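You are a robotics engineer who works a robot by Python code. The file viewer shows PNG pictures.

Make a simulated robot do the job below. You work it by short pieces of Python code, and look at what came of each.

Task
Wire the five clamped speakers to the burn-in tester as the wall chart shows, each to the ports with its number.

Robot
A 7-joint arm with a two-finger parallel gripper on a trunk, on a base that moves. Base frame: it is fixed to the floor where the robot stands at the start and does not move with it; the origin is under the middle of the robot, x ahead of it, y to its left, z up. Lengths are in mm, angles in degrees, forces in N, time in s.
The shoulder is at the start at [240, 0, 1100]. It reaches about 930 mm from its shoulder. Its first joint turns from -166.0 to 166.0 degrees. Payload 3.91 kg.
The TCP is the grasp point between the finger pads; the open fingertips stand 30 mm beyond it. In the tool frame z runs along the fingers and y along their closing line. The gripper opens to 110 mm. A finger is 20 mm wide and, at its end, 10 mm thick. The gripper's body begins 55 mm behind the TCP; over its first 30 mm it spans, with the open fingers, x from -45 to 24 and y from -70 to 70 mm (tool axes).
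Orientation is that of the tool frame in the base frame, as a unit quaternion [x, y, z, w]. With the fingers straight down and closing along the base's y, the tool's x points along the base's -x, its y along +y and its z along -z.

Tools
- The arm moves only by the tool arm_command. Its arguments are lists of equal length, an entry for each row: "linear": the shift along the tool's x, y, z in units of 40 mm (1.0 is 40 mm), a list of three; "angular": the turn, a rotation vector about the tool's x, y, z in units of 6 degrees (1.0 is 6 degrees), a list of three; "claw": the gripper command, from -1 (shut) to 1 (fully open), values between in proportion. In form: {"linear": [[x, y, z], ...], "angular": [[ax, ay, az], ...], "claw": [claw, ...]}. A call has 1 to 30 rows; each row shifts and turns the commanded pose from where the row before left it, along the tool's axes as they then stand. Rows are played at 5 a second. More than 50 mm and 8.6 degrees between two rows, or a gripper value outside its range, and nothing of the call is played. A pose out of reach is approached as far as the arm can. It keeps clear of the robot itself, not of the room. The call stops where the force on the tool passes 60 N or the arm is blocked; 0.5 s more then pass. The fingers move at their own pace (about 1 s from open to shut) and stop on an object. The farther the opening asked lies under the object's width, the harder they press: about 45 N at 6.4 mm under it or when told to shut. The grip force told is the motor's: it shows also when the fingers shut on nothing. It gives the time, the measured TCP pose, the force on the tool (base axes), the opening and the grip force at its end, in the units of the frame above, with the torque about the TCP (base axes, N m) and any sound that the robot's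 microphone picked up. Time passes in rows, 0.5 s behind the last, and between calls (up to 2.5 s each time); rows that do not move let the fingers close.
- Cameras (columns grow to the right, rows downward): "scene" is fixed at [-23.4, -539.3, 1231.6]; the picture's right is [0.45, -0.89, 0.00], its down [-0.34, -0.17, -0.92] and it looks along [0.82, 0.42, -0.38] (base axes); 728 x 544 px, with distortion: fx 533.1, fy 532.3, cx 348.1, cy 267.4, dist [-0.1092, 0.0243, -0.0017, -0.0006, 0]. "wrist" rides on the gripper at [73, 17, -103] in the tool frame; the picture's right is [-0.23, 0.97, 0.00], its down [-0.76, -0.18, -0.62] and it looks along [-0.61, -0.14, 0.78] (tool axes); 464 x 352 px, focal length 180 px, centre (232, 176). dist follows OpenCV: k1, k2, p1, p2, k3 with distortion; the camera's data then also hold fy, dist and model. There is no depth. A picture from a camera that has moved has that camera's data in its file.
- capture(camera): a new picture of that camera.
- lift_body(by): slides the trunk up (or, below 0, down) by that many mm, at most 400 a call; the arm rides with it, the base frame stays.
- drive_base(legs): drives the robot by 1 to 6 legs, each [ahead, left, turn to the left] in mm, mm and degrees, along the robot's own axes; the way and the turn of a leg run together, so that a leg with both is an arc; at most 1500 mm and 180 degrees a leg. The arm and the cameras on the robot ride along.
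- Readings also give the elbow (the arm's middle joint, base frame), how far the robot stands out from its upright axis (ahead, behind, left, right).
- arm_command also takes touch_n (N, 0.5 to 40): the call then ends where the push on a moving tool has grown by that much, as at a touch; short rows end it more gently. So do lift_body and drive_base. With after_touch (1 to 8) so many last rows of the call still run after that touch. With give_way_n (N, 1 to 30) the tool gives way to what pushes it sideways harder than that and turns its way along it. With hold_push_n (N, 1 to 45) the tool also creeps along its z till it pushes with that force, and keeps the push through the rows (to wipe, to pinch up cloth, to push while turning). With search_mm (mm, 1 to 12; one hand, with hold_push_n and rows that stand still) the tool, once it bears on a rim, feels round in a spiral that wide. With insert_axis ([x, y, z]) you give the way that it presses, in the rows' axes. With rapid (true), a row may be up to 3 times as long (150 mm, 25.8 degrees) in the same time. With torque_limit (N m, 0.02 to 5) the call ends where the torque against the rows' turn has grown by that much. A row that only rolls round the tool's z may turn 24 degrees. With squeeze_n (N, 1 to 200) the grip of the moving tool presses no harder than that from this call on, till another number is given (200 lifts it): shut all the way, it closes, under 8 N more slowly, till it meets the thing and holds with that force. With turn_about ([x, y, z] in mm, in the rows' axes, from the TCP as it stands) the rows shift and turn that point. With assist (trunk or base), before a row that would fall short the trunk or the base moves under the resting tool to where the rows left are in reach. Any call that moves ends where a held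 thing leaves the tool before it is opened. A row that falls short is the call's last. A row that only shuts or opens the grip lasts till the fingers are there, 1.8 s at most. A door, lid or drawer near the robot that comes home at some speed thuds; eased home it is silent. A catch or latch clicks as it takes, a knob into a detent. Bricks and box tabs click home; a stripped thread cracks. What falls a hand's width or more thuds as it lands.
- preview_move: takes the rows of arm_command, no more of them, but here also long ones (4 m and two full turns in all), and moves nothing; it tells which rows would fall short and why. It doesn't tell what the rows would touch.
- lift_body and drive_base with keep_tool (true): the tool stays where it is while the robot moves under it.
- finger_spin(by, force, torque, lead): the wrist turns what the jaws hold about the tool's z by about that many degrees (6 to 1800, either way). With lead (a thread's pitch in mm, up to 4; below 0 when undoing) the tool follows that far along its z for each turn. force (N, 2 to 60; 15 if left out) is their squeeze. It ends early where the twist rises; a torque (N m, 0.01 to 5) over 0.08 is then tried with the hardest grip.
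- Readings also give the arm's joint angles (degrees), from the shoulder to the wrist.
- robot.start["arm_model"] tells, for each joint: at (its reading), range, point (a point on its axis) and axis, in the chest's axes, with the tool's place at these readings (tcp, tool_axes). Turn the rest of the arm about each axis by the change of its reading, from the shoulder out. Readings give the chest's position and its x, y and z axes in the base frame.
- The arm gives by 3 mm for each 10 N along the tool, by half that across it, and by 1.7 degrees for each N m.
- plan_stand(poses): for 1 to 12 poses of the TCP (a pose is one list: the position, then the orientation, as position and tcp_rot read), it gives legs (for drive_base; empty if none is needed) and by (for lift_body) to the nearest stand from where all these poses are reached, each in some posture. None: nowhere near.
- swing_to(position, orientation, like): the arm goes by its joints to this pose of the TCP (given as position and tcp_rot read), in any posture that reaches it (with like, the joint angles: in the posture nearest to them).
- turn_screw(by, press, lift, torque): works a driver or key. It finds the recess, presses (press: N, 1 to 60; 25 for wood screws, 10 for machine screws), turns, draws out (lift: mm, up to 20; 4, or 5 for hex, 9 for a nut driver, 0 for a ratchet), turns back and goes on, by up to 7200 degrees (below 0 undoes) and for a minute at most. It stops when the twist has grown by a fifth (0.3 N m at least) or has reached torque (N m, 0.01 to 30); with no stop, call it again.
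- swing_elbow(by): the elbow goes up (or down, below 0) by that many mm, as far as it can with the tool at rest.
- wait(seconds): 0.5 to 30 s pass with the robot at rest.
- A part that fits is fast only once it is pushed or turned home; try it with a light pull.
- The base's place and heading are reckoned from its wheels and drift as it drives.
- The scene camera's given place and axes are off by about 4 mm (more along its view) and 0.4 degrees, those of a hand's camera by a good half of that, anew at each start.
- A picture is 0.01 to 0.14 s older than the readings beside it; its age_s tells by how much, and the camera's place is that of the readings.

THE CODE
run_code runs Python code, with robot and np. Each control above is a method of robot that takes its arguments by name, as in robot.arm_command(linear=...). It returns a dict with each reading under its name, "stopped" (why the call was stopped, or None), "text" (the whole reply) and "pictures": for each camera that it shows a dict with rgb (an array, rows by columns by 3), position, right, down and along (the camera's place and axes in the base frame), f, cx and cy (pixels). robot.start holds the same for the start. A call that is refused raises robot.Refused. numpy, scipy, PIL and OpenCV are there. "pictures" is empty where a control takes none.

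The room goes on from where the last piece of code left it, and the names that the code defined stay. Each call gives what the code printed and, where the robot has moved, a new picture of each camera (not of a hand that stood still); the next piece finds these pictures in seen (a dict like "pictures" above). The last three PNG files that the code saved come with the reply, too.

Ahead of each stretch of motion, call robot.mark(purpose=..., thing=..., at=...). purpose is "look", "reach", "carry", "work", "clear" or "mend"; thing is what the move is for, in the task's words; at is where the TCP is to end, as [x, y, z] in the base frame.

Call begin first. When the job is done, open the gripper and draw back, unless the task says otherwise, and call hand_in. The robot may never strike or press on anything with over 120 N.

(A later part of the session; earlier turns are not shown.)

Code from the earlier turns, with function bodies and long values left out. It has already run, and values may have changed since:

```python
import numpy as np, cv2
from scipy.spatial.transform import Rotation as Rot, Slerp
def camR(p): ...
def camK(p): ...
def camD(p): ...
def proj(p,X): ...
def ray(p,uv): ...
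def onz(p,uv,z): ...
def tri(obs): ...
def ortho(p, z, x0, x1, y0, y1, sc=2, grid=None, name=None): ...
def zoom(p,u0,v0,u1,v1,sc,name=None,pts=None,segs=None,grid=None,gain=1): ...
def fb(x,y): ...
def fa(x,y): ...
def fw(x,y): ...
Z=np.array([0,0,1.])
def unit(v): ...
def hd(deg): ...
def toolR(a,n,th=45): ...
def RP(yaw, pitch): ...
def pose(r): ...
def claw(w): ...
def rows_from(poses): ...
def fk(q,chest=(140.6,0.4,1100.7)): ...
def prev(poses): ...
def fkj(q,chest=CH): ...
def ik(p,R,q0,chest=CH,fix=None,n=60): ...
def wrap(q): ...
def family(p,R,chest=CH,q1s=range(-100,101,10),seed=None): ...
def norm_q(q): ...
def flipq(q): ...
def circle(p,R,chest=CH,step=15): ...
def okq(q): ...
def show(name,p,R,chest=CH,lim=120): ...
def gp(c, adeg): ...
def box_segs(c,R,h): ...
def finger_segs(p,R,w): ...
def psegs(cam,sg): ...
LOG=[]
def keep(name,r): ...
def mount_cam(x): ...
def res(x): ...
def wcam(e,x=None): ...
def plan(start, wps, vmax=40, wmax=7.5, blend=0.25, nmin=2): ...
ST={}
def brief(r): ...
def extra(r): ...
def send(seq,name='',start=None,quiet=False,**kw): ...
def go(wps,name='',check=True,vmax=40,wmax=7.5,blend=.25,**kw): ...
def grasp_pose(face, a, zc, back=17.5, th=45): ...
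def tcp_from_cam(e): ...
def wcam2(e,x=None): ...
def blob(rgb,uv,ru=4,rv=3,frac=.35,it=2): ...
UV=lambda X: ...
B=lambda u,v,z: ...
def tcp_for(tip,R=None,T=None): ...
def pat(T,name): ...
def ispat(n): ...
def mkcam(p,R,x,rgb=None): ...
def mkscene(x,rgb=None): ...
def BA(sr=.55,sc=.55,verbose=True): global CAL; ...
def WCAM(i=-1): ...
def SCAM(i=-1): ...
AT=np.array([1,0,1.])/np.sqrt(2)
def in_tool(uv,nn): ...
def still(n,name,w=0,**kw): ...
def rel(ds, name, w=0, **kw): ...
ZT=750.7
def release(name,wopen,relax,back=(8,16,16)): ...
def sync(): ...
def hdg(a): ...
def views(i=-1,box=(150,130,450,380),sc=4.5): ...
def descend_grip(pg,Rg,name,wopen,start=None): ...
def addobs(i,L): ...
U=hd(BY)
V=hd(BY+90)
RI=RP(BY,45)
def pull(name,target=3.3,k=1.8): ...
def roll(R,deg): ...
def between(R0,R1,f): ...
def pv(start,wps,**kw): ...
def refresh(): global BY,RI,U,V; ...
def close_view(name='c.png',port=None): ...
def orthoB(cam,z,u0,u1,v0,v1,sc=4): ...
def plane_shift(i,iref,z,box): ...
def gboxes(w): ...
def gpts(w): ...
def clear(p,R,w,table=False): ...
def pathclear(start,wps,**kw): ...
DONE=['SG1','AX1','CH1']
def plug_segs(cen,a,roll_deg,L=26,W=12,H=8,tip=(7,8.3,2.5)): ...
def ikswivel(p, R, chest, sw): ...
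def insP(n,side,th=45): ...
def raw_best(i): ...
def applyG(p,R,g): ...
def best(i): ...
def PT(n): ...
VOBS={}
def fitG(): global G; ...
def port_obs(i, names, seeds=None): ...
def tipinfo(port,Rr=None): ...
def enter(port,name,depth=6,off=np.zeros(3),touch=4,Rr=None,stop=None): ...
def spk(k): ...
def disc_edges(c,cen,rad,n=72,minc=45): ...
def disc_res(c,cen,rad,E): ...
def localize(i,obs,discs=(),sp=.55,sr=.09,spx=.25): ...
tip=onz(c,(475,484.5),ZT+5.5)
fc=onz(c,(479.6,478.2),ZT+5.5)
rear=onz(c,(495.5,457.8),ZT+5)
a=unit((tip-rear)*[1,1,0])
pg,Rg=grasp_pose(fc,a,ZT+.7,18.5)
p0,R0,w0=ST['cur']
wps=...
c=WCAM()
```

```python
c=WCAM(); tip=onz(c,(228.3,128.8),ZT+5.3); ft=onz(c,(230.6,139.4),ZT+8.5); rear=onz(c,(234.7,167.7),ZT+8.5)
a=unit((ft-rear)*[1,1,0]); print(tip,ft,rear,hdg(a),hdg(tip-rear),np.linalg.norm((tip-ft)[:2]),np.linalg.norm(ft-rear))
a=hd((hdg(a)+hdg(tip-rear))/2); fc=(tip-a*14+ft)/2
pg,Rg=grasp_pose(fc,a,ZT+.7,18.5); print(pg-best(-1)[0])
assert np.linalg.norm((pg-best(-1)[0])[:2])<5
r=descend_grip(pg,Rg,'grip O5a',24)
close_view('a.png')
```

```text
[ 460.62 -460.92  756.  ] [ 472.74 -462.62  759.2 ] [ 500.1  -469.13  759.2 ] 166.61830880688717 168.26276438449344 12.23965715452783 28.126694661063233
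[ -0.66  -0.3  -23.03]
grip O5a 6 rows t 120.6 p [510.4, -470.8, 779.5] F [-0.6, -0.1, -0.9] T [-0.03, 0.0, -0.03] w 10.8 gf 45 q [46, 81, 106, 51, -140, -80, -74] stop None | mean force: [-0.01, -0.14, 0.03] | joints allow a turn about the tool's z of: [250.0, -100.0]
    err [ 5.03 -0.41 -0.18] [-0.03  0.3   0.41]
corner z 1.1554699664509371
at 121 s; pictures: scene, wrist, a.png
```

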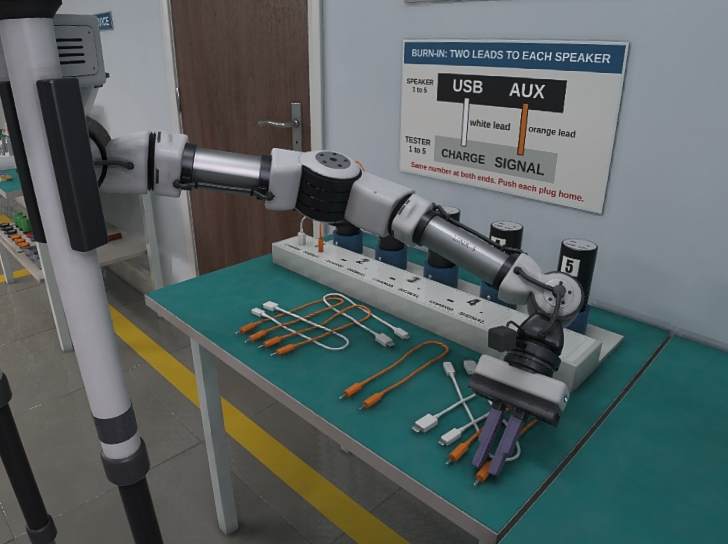

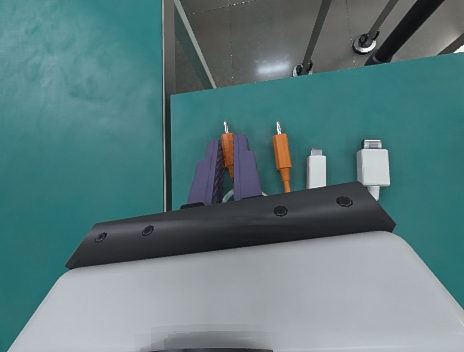

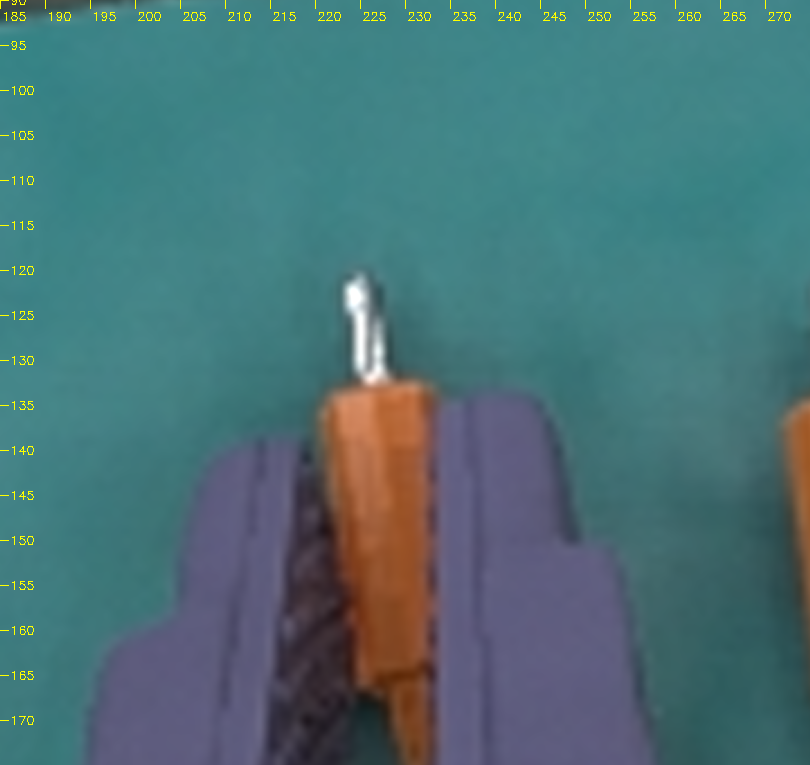

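```python
TIP=in_tool((224.9,120.2),-23.7); print(TIP)
sync(); p0,R0,w0=ST['cur']; port=PT('SG5'); pe=tcp_for(port+Z*15)
wps=[(p0+Z*55+U*10,between(R0,RI,.08),0),((p0+pe)/2+Z*85,between(R0,RI,.55),0),(pe+Z*28-U*12,between(R0,RI,.97),0),(pe,RI,0)]
print(pv(ST['cur'],wps),pathclear(ST['cur'],wps))
robot.mark(purpose='carry',thing='orange lead plug to SIGNAL 5',at=tcp_for(port-Z*14).round(1).tolist())
r=go(wps,'to SG5')
tipinfo(port)
c=WCAM(); zoom(c,120,40,340,200,5,'a.png',grid=10,pts=proj(c,np.array([PT(n) for n in('SG5','CH5','SG4','CH4')])))
zoom(SCAM(),380,230,640,500,4,'b.png',grid=20)
```

```text
[15.78  0.54 49.3 ]
(16, 'every row is in reach') (16, 15, (32.6, 'tester', np.str_('tipL')))
to SG5 16 rows t 124.3 p [753.7, -500.8, 860.3] F [0.2, 0.2, -0.3] T [0.0, 0.0, -0.01] w 10.8 gf 45 q [42, 102, 123, 76, -64, -71, -110] stop None | joints allow a turn about the tool's z of: [280.0, -120.0]
    err [ 3.47  1.68 -0.42] [-0.08 -0.12  0.49]
   tip-port [-0.3 -0.5 15.5] rot [-0.11 -0.14  0.12]
at 124 s; pictures: scene, wrist, a.png, b.png
```

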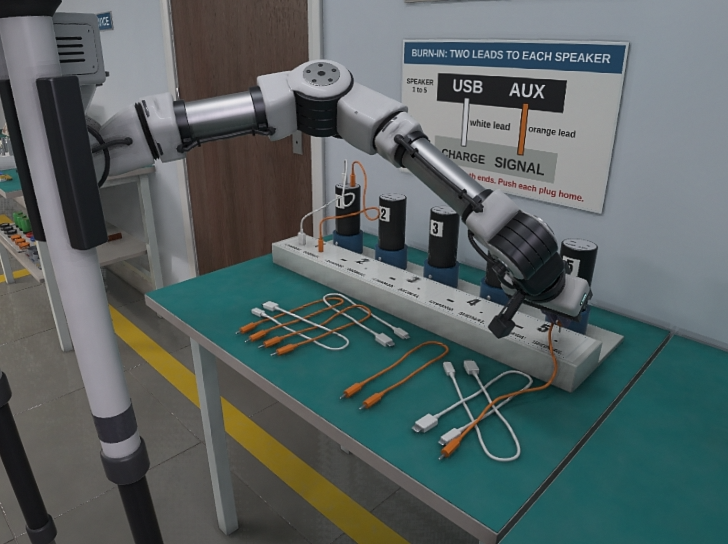

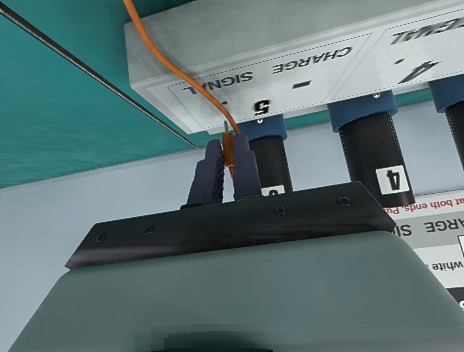

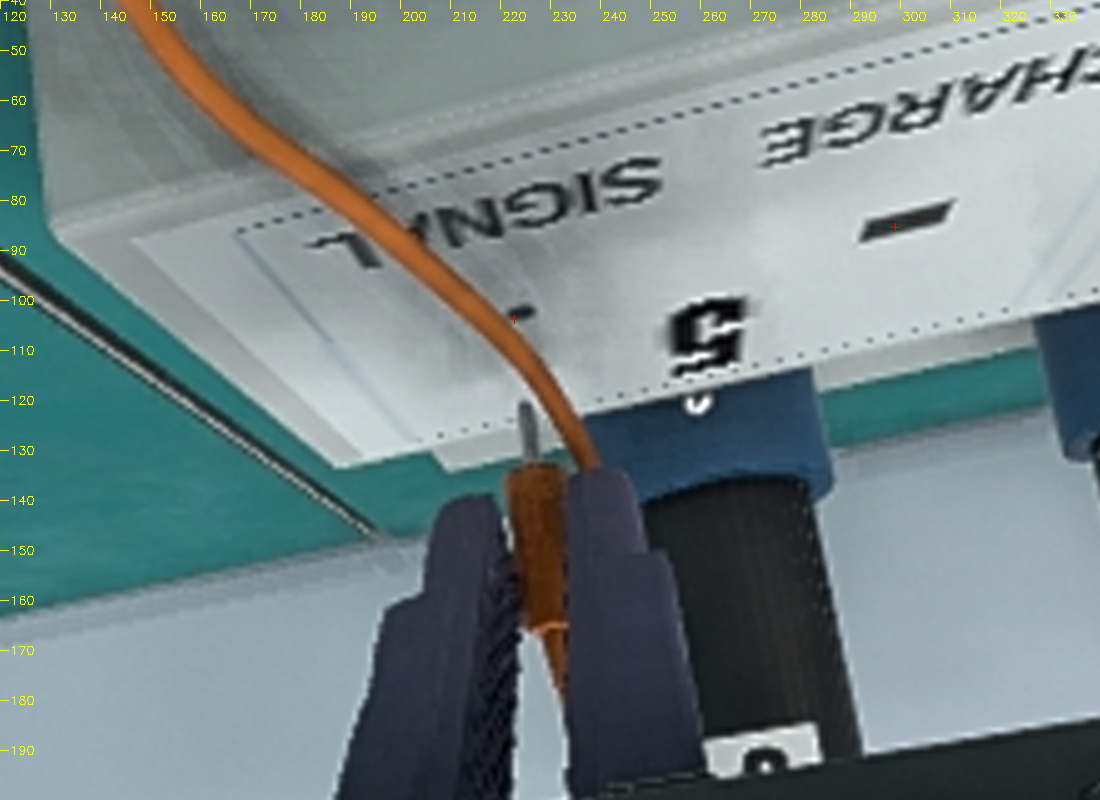

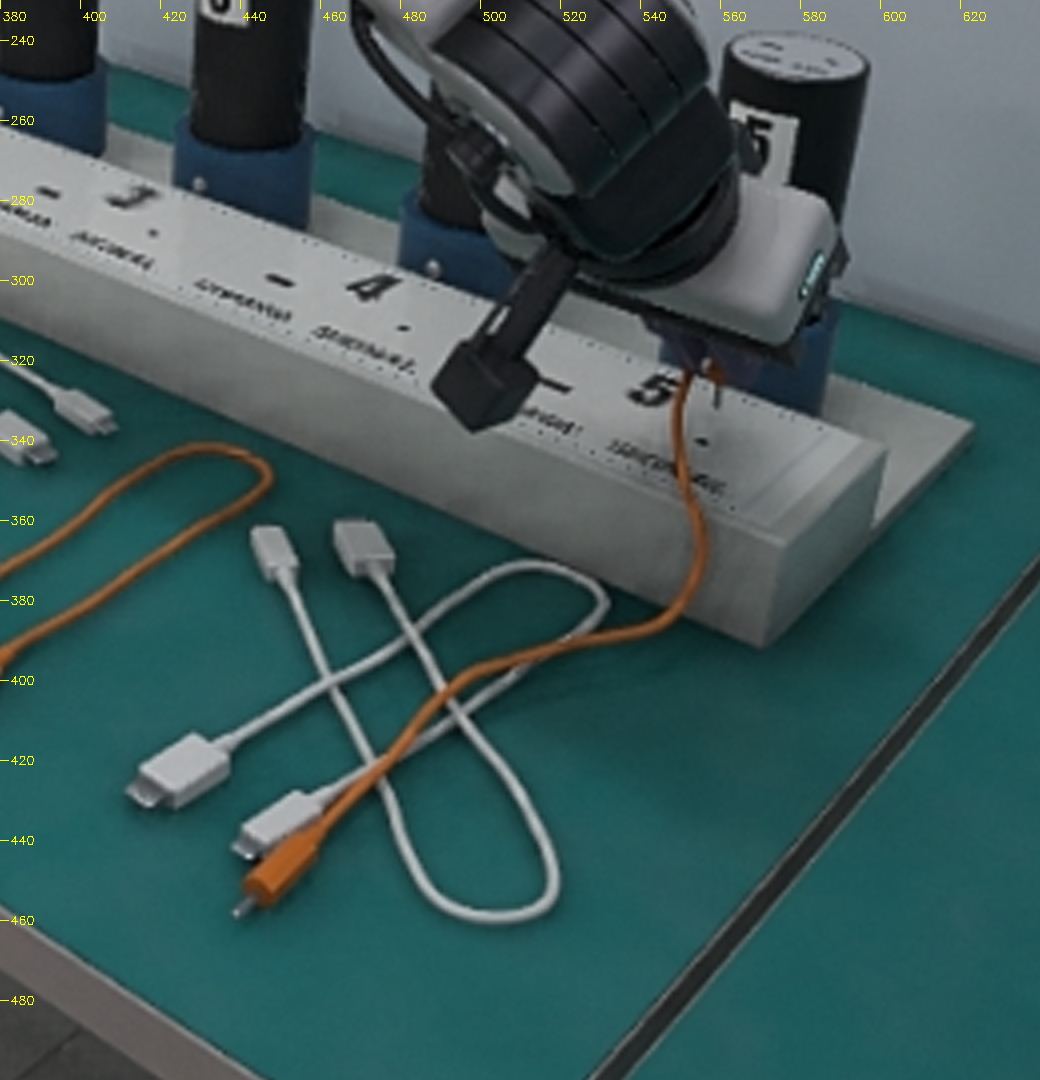

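```python
obs=port_obs(-1,['SG5','CH5'],[(224.2,102.6),(301.3,84.2)]); print(obs)
i=len(LOG)-1; VOBS[i]=obs; fitG(); localize(-1,obs); tipinfo(port)
pb,Rb=best(-1); c=SCAM(); zoom(c,535,310,585,355,18,'b.png',grid=5,pts=proj(c,np.array([pb+Rb@TIP,pb+Rb@TIP+Z*14,port,PT('CH5')])))
close_view('a.png',port)
```

```text
[('SG5', array([222.15, 103.3 ])), ('CH5', array([301.  ,  84.28]))]
   G [-1.45 -3.49 -0.15] sd [0.48 0.43 0.09] cost 8.7 3 views
   loc [ 0.59 -0.2  -1.08] [-0.   -0.01 -0.03] SG5(0.4,-0.3) CH5(-0.5,0.1) {} cost 5.4
   tip-port [ 2.82 -0.8  14.43] rot [-0.11 -0.14  0.31]
at 124 s; pictures: b.png, a.png
```

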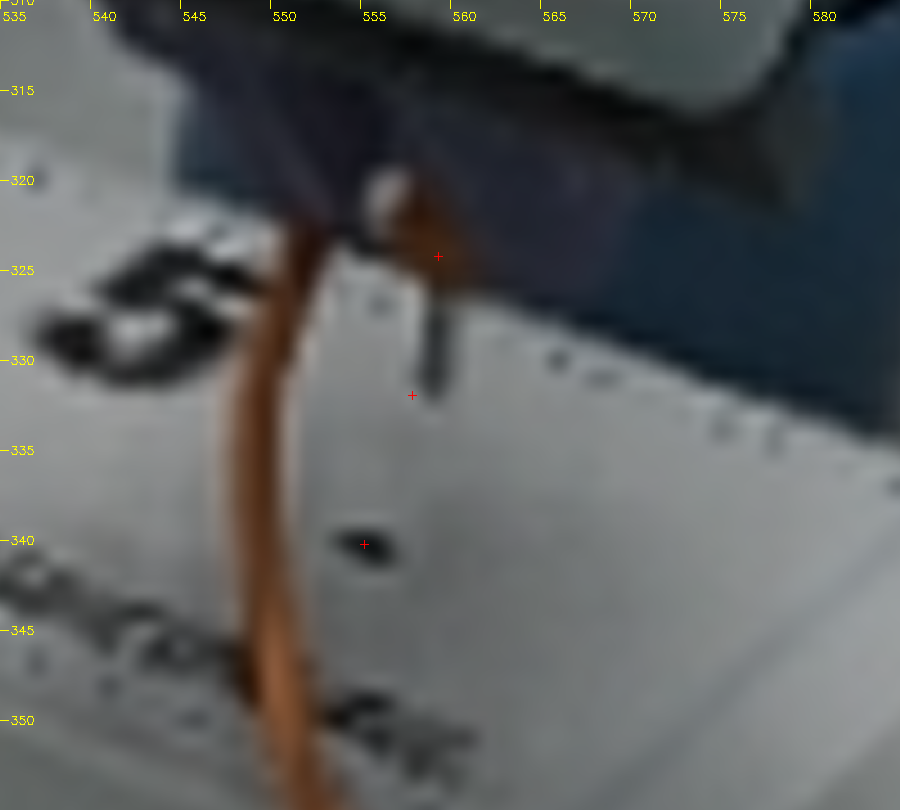

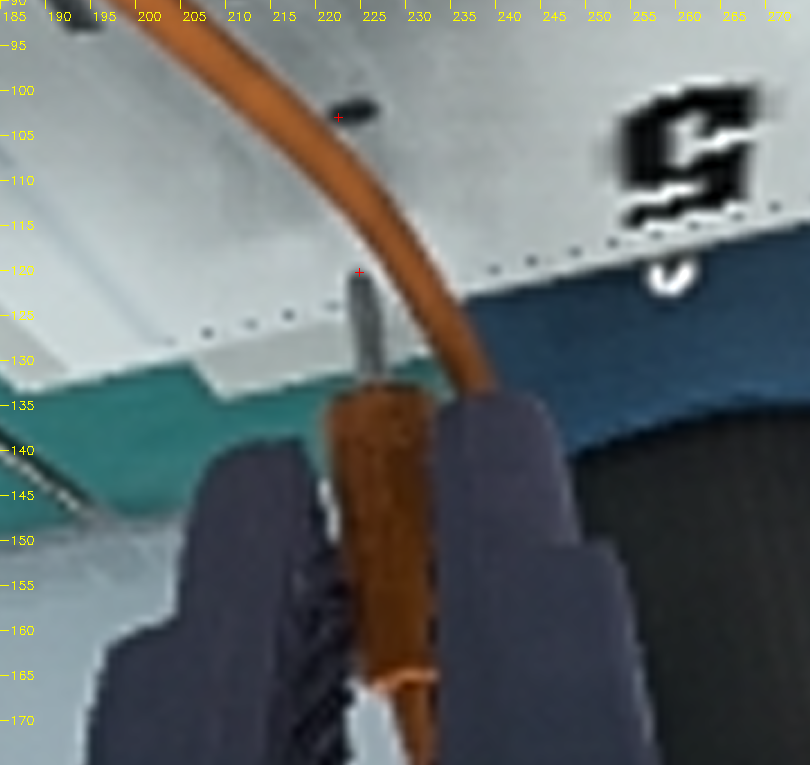

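```python
obs=[('SG5',np.array([224.1,102.4])),obs[1]]
VOBS[i]=obs; fitG(); localize(-1,obs); tipinfo(port)
pb,Rb=best(-1); c=SCAM(); print(proj(c,np.array([pb+Rb@TIP,pb+Rb@TIP+Z*10,port,PT('CH5')])))
g=c['rgb'].astype(float).mean(2)
print(np.arange(554,565)); 
for v in range(322,344): print(v,g[v,551:565].round().astype(int))
for d in (U,V,Z): print(proj(c,port+d)-proj(c,port), proj(WCAM(),port+d)-proj(WCAM(),port))
```

```text
G [-2.37 -3.99 -0.26] sd [0.44 0.43 0.08] cost 4.6 3 views
   loc [-0.02 -0.5   0.16] [-0.03  0.01  0.01] SG5(-0.1,0.2) CH5(-0.0,-0.1) {} cost 0.9
   tip-port [ 0.75 -1.87 15.66] rot [-0.14 -0.13  0.23]
[[558.1  331.95]
 [559.11 326.44]
 [555.23 340.24]
 [518.63 326.33]]
[554 555 556 557 558 559 560 561 562 563 564]
322 [41 35 43 34 48 83 50 27 31 37 39 39 38 38]
323 [62 28 28 31 32 62 47 37 37 37 41 43 39 38]
324 [56 22 46 95 47 37 39 39 40 43 41 43 43 42]
325 [ 51  25  85 135 138 128  87  59  38  38  39  39  41  40]
326 [ 46  40 124 126 142 134 136 134  51  44  49  44  40  39]
327 [ 47  72 147 136 142 112 133 152  70  76  98  97  82  56]
328 [ 47 100 142 136 139 138 142 145  54  79 129 143 134 116]
329 [ 48 139 139 136 135 136 139 136  56  87 134 138 130 139]
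330 [ 65 142 135 133 134 132 136 117  56  88 131 136 135 138]
331 [108 136 133 132 131 131 133 101  54  92 134 135 135 138]
332 [119 130 127 128 128 128 129 127  82 113 131 132 134 137]
333 [130 126 123 125 123 124 122 123 125 122 129 132 132 134]
334 [130 120 118 121 119 118 115 116 119 121 125 128 130 132]
335 [127 116 116 121 121 118 114 113 118 118 121 122 125 129]
336 [125 113 115 121 121 121 114 115 118 119 120 120 123 127]
337 [117 108 111 118 118 118 113 115 114 114 113 116 119 123]
338 [111 104 111 115 116 116 114 113 106 105 108 111 115 118]
339 [101 102 111 113 114 115 113 108 102 101 105 108 112 116]
340 [ 90 103  98  57  28  39  89 104  99  97 100 105 109 111]
341 [ 82 104 106  94  61  38  74  99  95  97 102 101 105 109]
342 [ 82 101  98 103 106 104 102  96  95  96 101 103 108 111]
343 [ 76  96  91  95 101  98  99  93  96  98 102 105 106 108]
[ 0.28 -0.23] [0.22 0.56]
[-0.58 -0.22] [ 1.1  -0.26]
[ 0.1  -0.54] [0.18 1.06]
at 124 s; pictures: none, as the robot has not moved
```

```python
robot.mark(purpose='work',thing='orange lead plug into SIGNAL 5',at=tcp_for(port-Z*14).round(1).tolist())
d=enter(port,'enter SG5',9,off=-U*.5+V*.2)
close_view('a.png',port)
```

```text
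enter SG5 13 rows t 127.1 p [754.0, -498.4, 841.9] F [-1.7, 0.2, 0.1] T [0.01, 0.01, 0.01] w 10.8 gf 45 q [42, 101, 123, 76, -62, -71, -111] stop stopped in row 11: the force on the tool changed by as much as was asked; the commanded pose now lies on the row's line, as far along as the tool got | joints allow a turn about the tool's z of: [280.0, -110.0] | stopped in row 11: the force on the tool changed by as much as was asked; the commanded pose now lies on the row's line, as far along as the tool got
    err [4.18 3.73 4.88] [-0.08 -0.16 -0.13]
   tip-port [-0.83  1.14 -3.44] rot [-0.12 -0.09 -0.3 ]
at 127 s; pictures: scene, wrist, a.png
```

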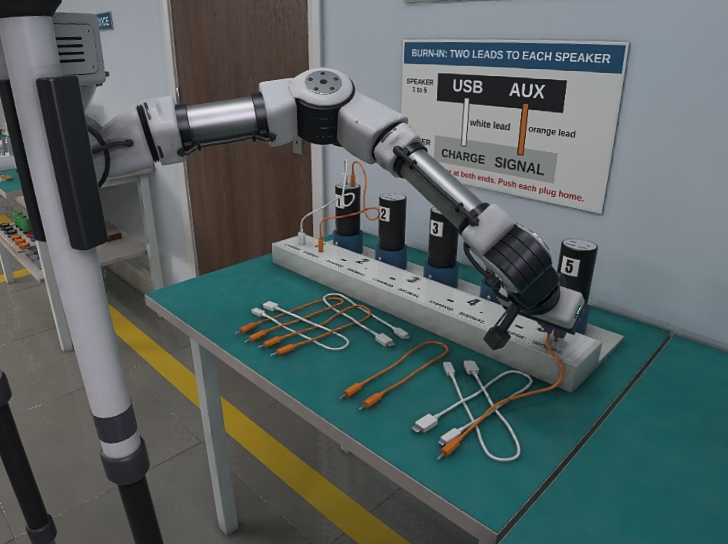

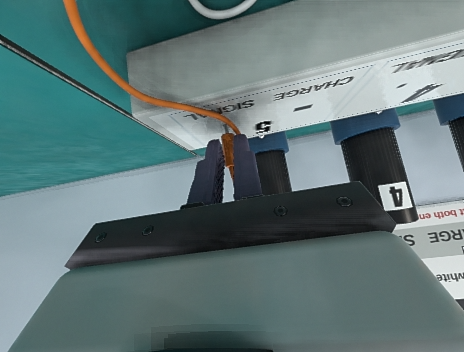

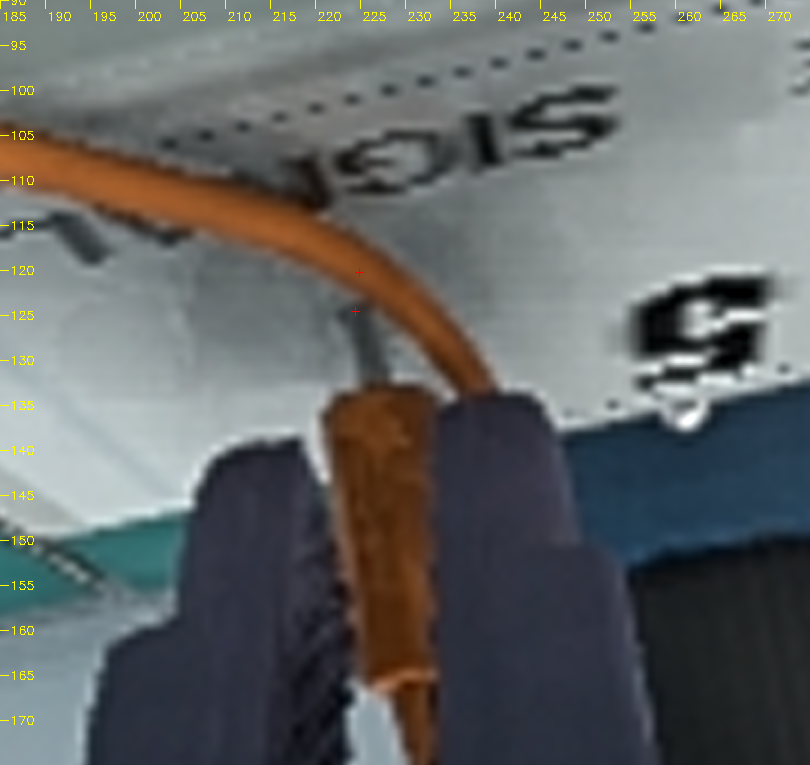

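```python
r=still(7,'push SG5',hold_push_n=18,insert_axis=AT.tolist()); d=tipinfo(port)
close_view('a.png',port)
```

```text
push SG5 t 128.6 p [752.2, -497.7, 832.6] F [-4.2, 3.5, 14.9] T [-0.01, -0.18, 0.07] w 10.8 gf 45 q [42, 99, 123, 76, -60, -71, -112] stop None | mean force: [-2.5, 1.65, 8.59] | joints allow a turn about the tool's z of: [290.0, -110.0] | heard: snap
   tip-port [ -1.47   0.88 -12.66] rot [-0.37 -0.7  -0.11]
at 129 s; pictures: scene, wrist, a.png
```

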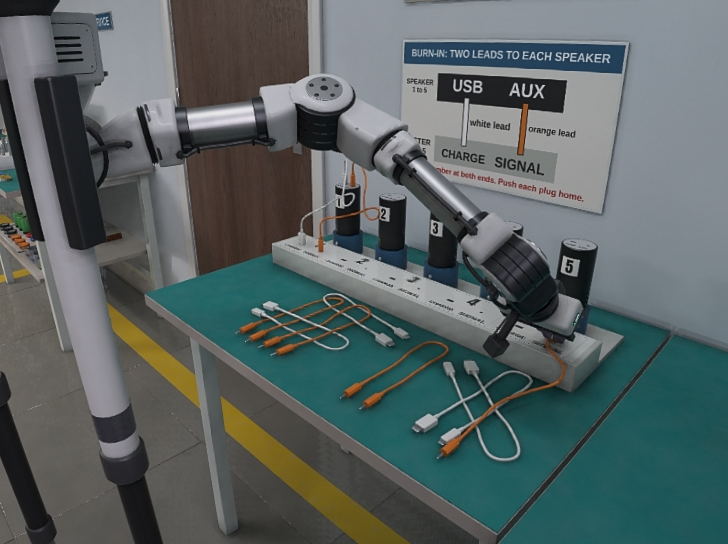

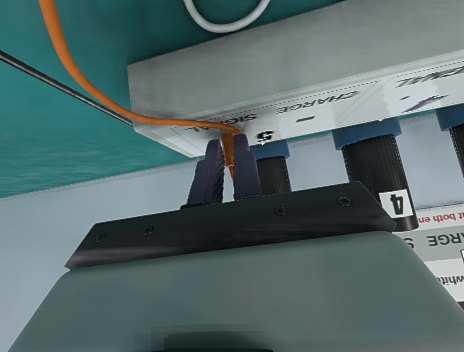

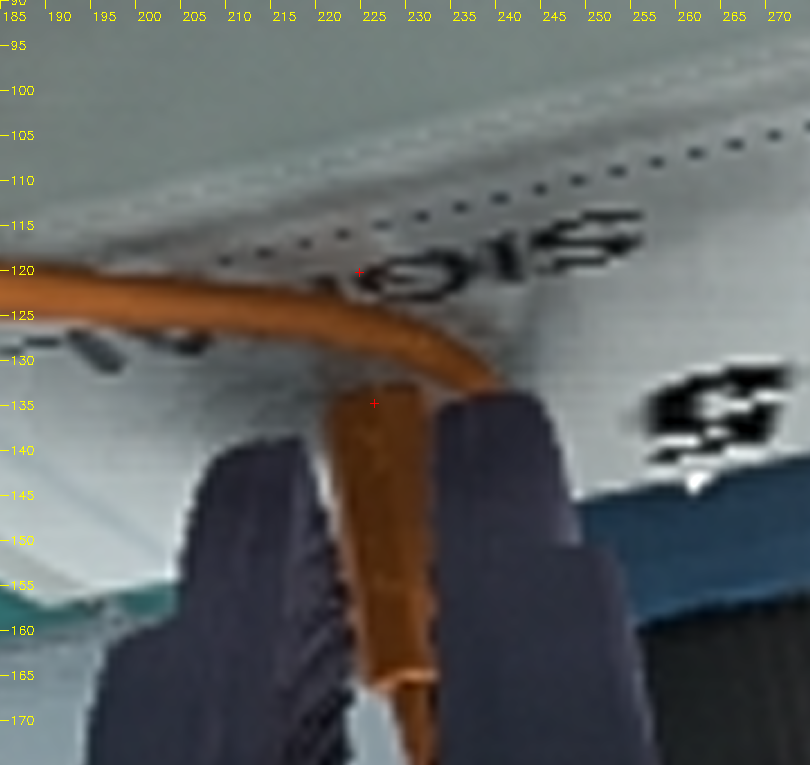

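```python
obs=port_obs(-1,['CH5','SG4']); print(obs); localize(-1,obs); tipinfo(port)
r=pull('pull SG5'); obs=port_obs(-1,['CH5','SG4']); localize(-1,obs); tipinfo(port)
close_view('a.png',port); zoom(WCAM(),180,60,464,180,4,'b.png',grid=10,pts=[q for _,q in obs])
```

```text
[('CH5', array([304.92, 118.72])), ('SG4', array([404.35,  97.54]))]
   loc [-0.67 -0.5  -0.38] [-0.03  0.02  0.04] CH5(-0.3,0.1) SG4(0.1,-0.1) {} cost 2.1
   tip-port [ -2.15   0.37 -13.05] rot [-0.39 -0.68 -0.06]
pull SG5 t 129.7 p [753.0, -498.0, 831.4] F [-1.0, -0.9, -2.1] T [-0.01, 0.08, -0.06] w 10.8 gf 45 q [42, 99, 123, 76, -61, -71, -112] stop None | mean force: [-0.52, -1.01, -1.72] | joints allow a turn about the tool's z of: [290.0, -110.0]
   loc [-0.56 -0.2   0.32] [0.01 0.   0.05] CH5(-0.3,0.1) SG4(0.2,-0.0) {} cost 1.7
   tip-port [ -2.08   0.42 -13.08] rot [-0.06  0.12 -0.2 ]
at 130 s; pictures: scene, wrist, a.png, b.png
```

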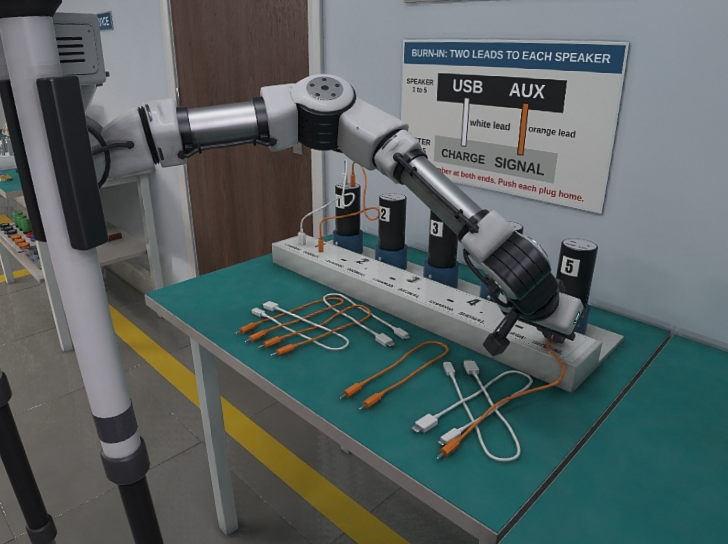

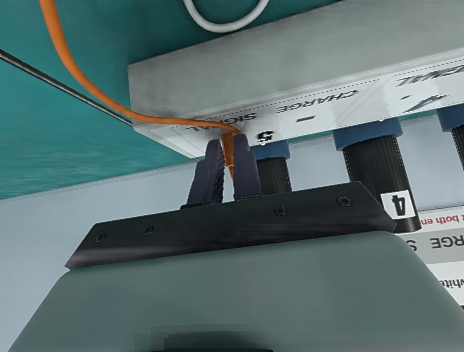

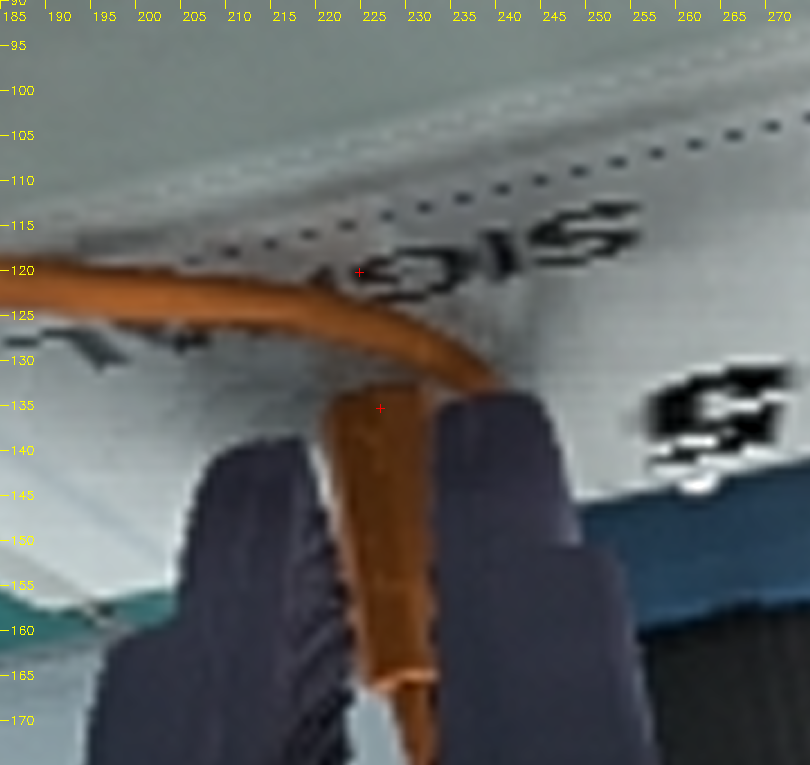

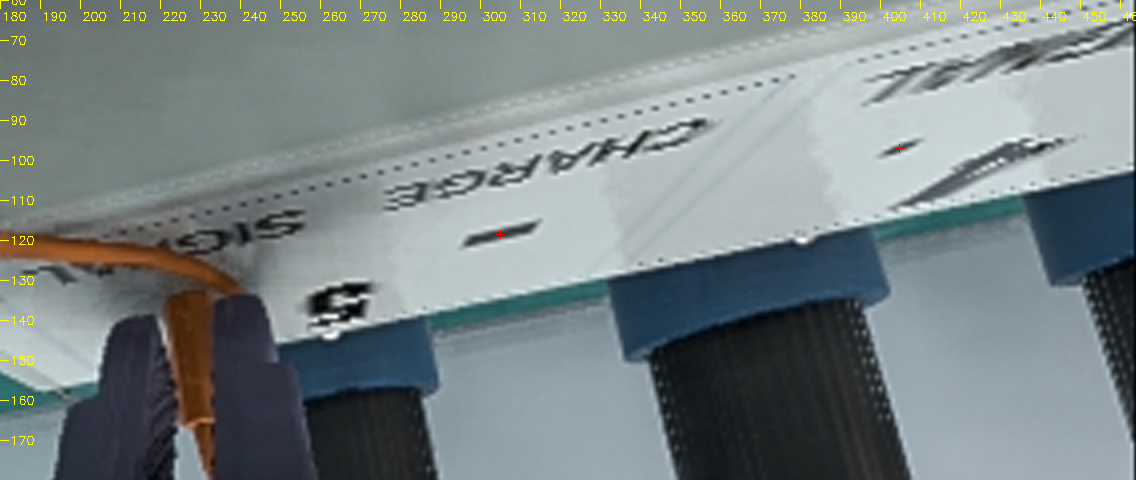

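```python
fitG()
r=release('orange lead plug in SIGNAL 5',19,1.0,back=(8,18,22)); DONE.append('SG5')
zoom(SCAM(),400,400,500,480,11,'b.png',grid=10); zoom(WCAM(),120,20,360,200,4,'a.png',grid=20)
ortho(SCAM(),ZT+6,460,600,-480,-330,7,10,'c.png')
```

```text
G [-2.85 -4.15 -0.3 ] sd [0.36 0.28 0.07] cost 7.4 5 views
release t 131.6 p [722.4, -485.6, 866.9] F [0.6, 0.0, -0.5] T [0.02, 0.03, -0.01] w 19.7 gf 0 q [41, 103, 120, 83, -62, -75, -114] stop None | joints allow a turn about the tool's z of: [290.0, -120.0]
at 132 s; pictures: scene, wrist, b.png, a.png, c.png
```

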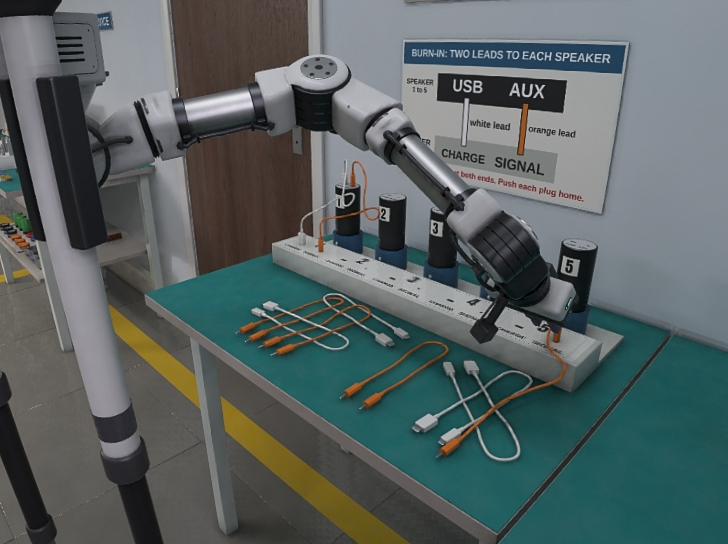

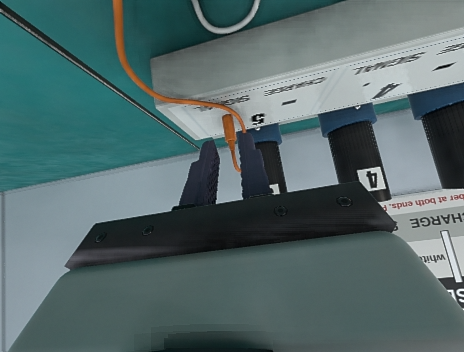

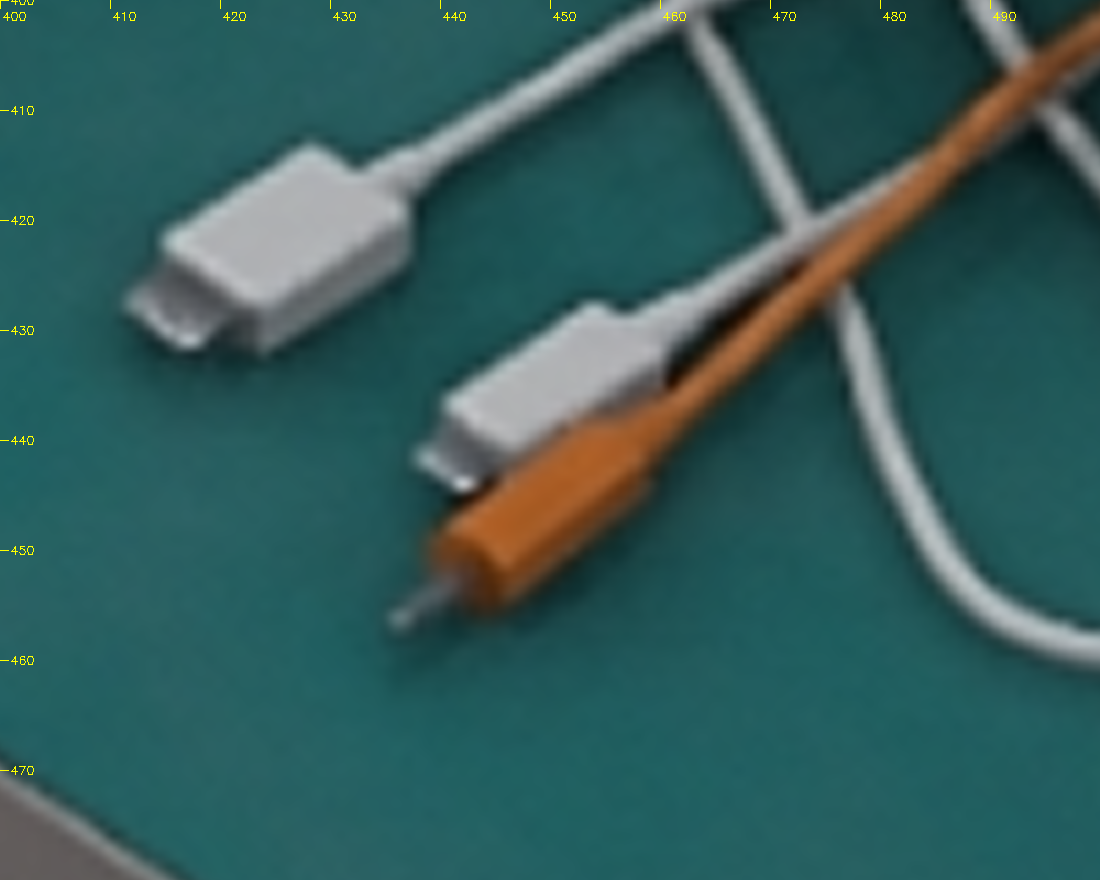

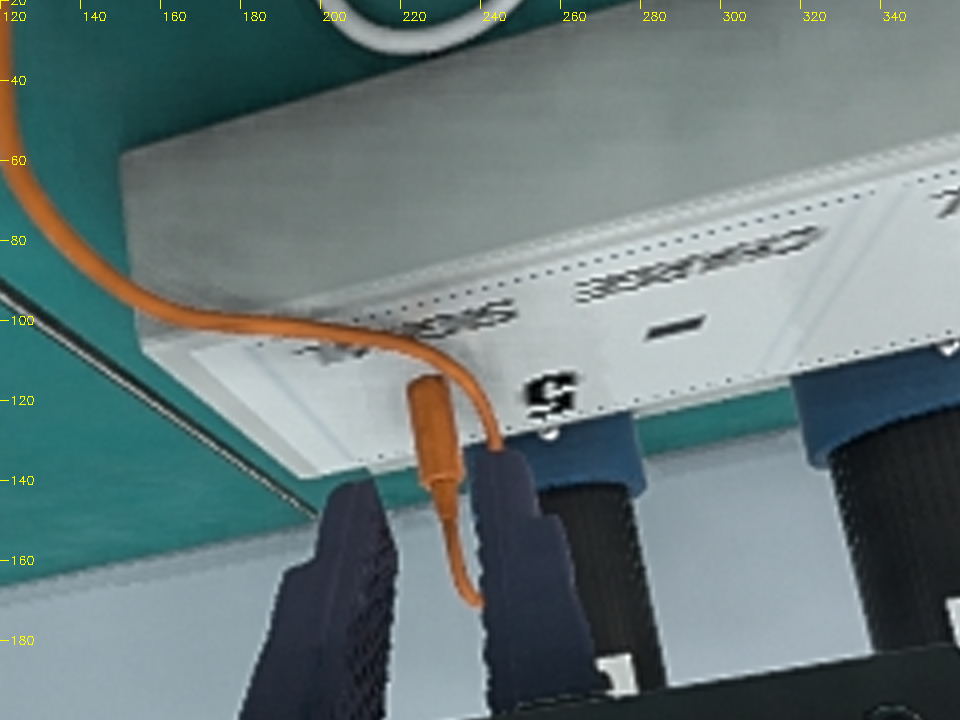

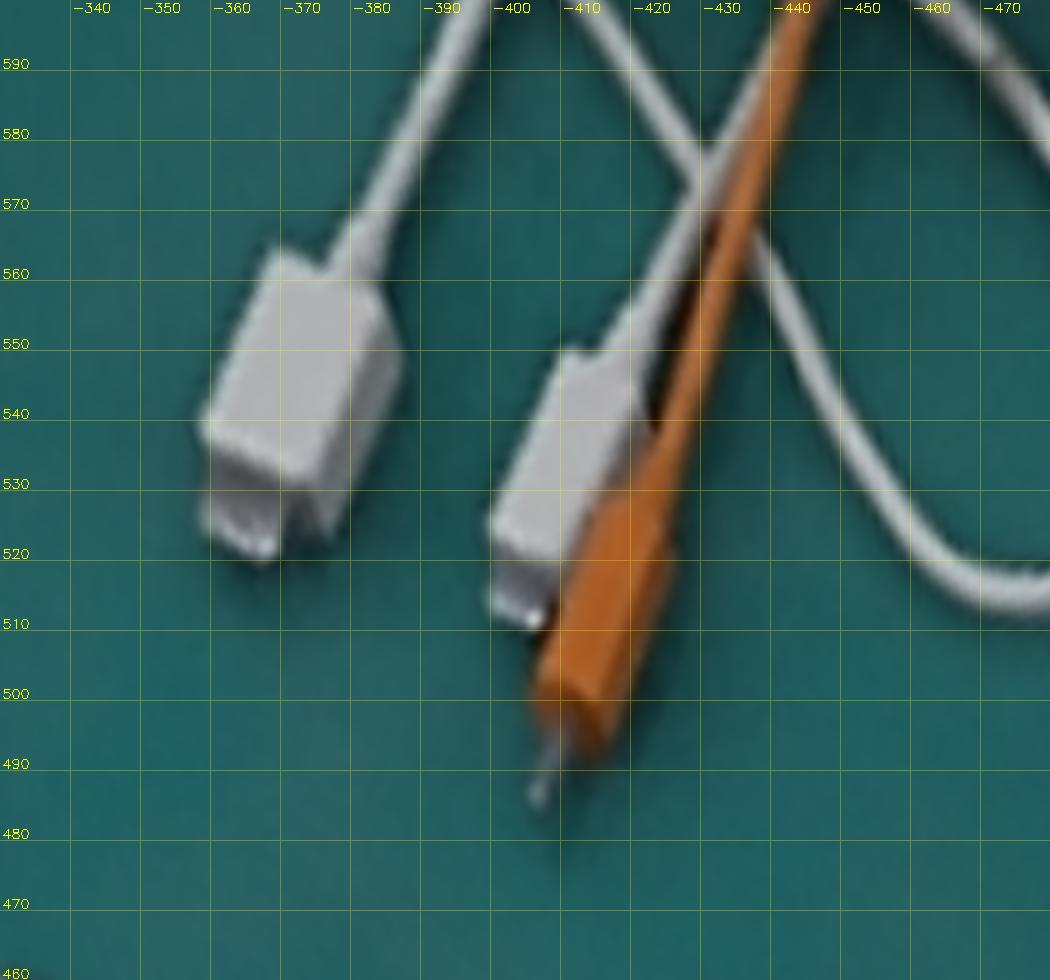

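```python
c=SCAM(); tip=onz(c,(436.0,456.6),ZT+5.3); fc=onz(c,(442.2,452.2),ZT+5.3); rear=onz(c,(463,436.3),ZT+5.3)
a=unit((tip-rear)*[1,1,0]); print(tip,fc,rear,hdg(a))
pg,Rg=grasp_pose(fc,a,ZT+.5,5)
sync(); p0,R0,w0=ST['cur']
wps=[(p0-U*45+Z*35,between(R0,Rg,.12),19),(pg+Z*85+U*30,between(R0,Rg,.85),18),(pg+Z*19,Rg,18)]
print(pathclear(ST['cur'],wps))
robot.mark(purpose='reach',thing='orange lead for speaker 5, speaker end',at=grasp_pose(fc,a,ZT+.5,18.5)[0].round(1).tolist())
r=go(wps,'to O5b')
c=WCAM(); zoom(c,180,90,290,200,9,'a.png',grid=10,pts=proj(c,np.array([tip,fc,rear])))
print(best(-1)[0]-pg)
```

```text
[ 486.47 -406.33  756.  ] [ 497.54 -410.94  756.  ] [ 538.6  -426.63  756.  ] 158.71759202764707
(15, 0, (44.0, 'SG5', np.str_('tipL')))
to O5b 15 rows t 135.1 p [516.7, -417.7, 797.2] F [-0.3, -0.4, 0.9] T [0.0, 0.04, 0.0] w 18.7 gf 0 q [37, 76, 94, 65, -123, -89, -78] stop None | joints allow a turn about the tool's z of: [250.0, -110.0]
    err [ 1.32  0.19 -1.28] [ 0.1  -0.18  0.52]
[-2.49 -1.9  17.87]
at 135 s; pictures: scene, wrist, a.png
```

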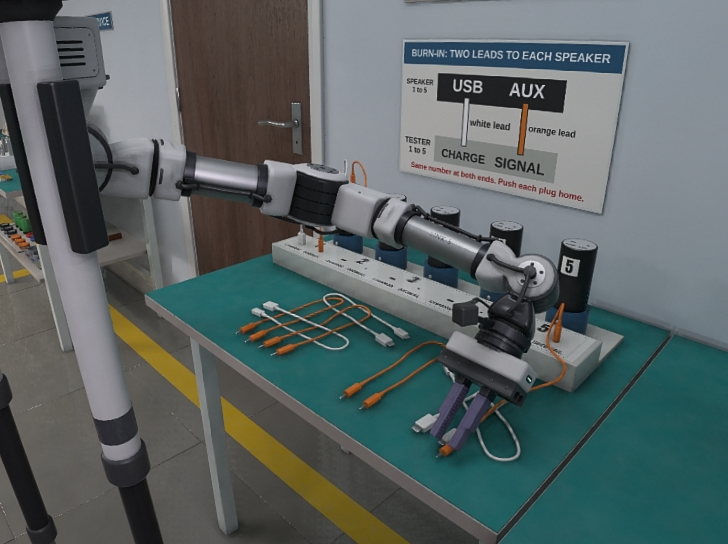

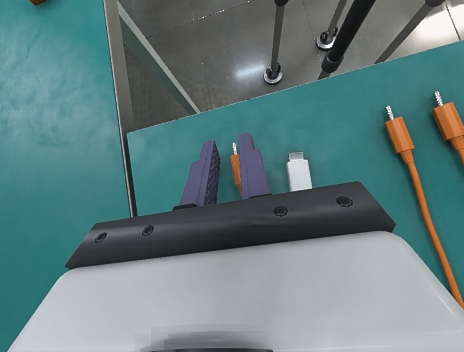

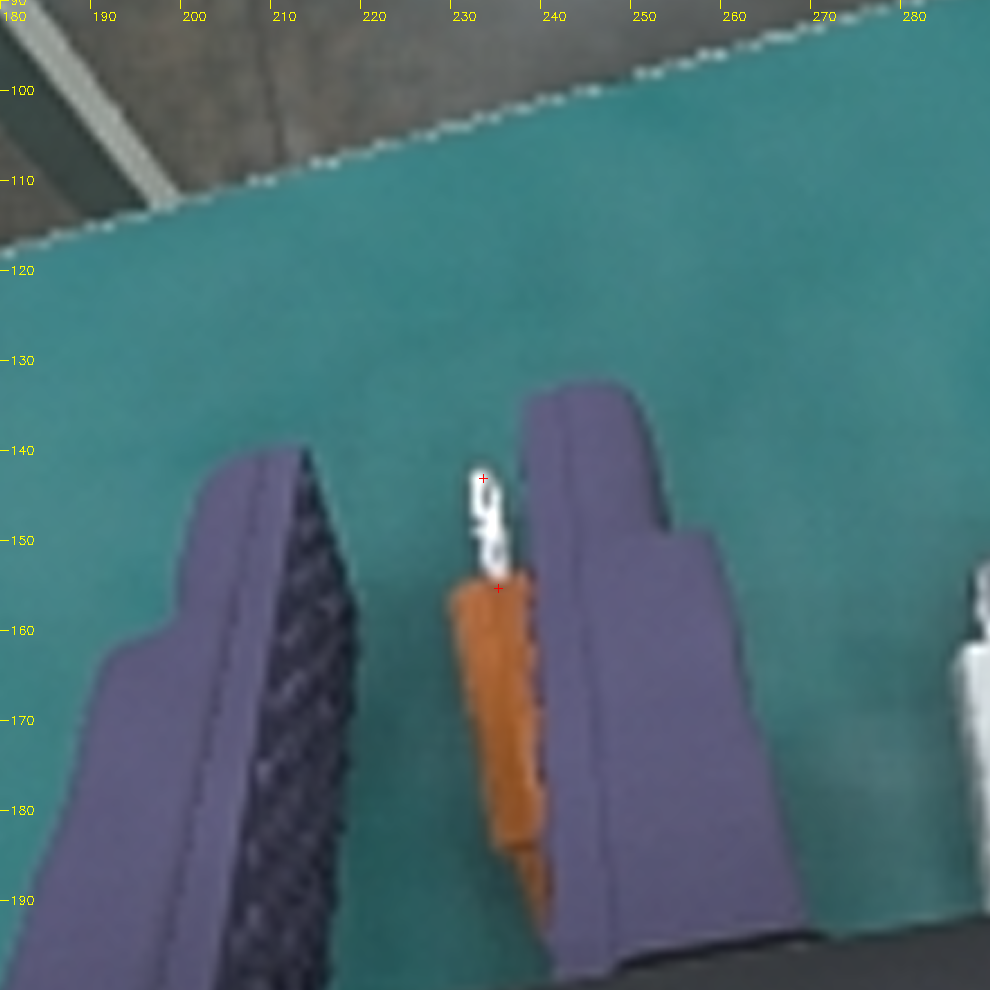

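```python
print(ST['r']['elbow'])
c=WCAM(); tip=onz(c,(233.4,141.7),ZT+5.3); ft=onz(c,(235.2,153.9),ZT+8.5); print(tip,ft)
fc=(tip-a*14+ft)/2; rt=hd(hdg(a)+90)
pg,Rg=grasp_pose(fc,a,ZT+.6,5); st=(*best(-1),18); print(pg-st[0])
seq=[(pg+Z*11+(st[0]-pg)*[.3,.3,0],Rg,14.5),(pg+Z*5,Rg,14.5),(pg+Z*1.5,Rg,14.5),(pg+rt*2.5+Z*.3,Rg,14.5),(pg+rt*8,Rg,14.5),(pg+rt*13.5-a*2.5,Rg,14.5),(pg+rt*16-a*8,Rg,14.5),(pg+rt*16.5-a*12.3,Rg,14.5),(pg+rt*16.5-a*13.5,Rg,14.5)]
r=send(seq,'slide O5b',start=st)
close_view('a.png'); zoom(SCAM(),400,400,500,480,11,'b.png',grid=10)
pb,Rb=best(-1); print('corner z',(pb+Rb@np.array([-10,0,30]))[2]-ZT)
```

```text
[698.1, -116.4, 1006.6]
[ 485.16 -405.79  756.  ] [ 497.15 -410.35  759.2 ]
[  2.62   2.24 -17.77]
slide O5b 9 rows t 137.2 p [528.8, -432.7, 780.8] F [-0.4, -0.8, -0.1] T [-0.01, 0.0, -0.04] w 14.9 gf 0 q [41, 75, 93, 56, -123, -91, -73] stop None | joints allow a turn about the tool's z of: [250.0, -110.0]
    err [6.7  5.13 1.22] [-0.23  0.25  0.44]
corner z 2.049022973029537
at 138 s; pictures: scene, wrist, a.png, b.png
```

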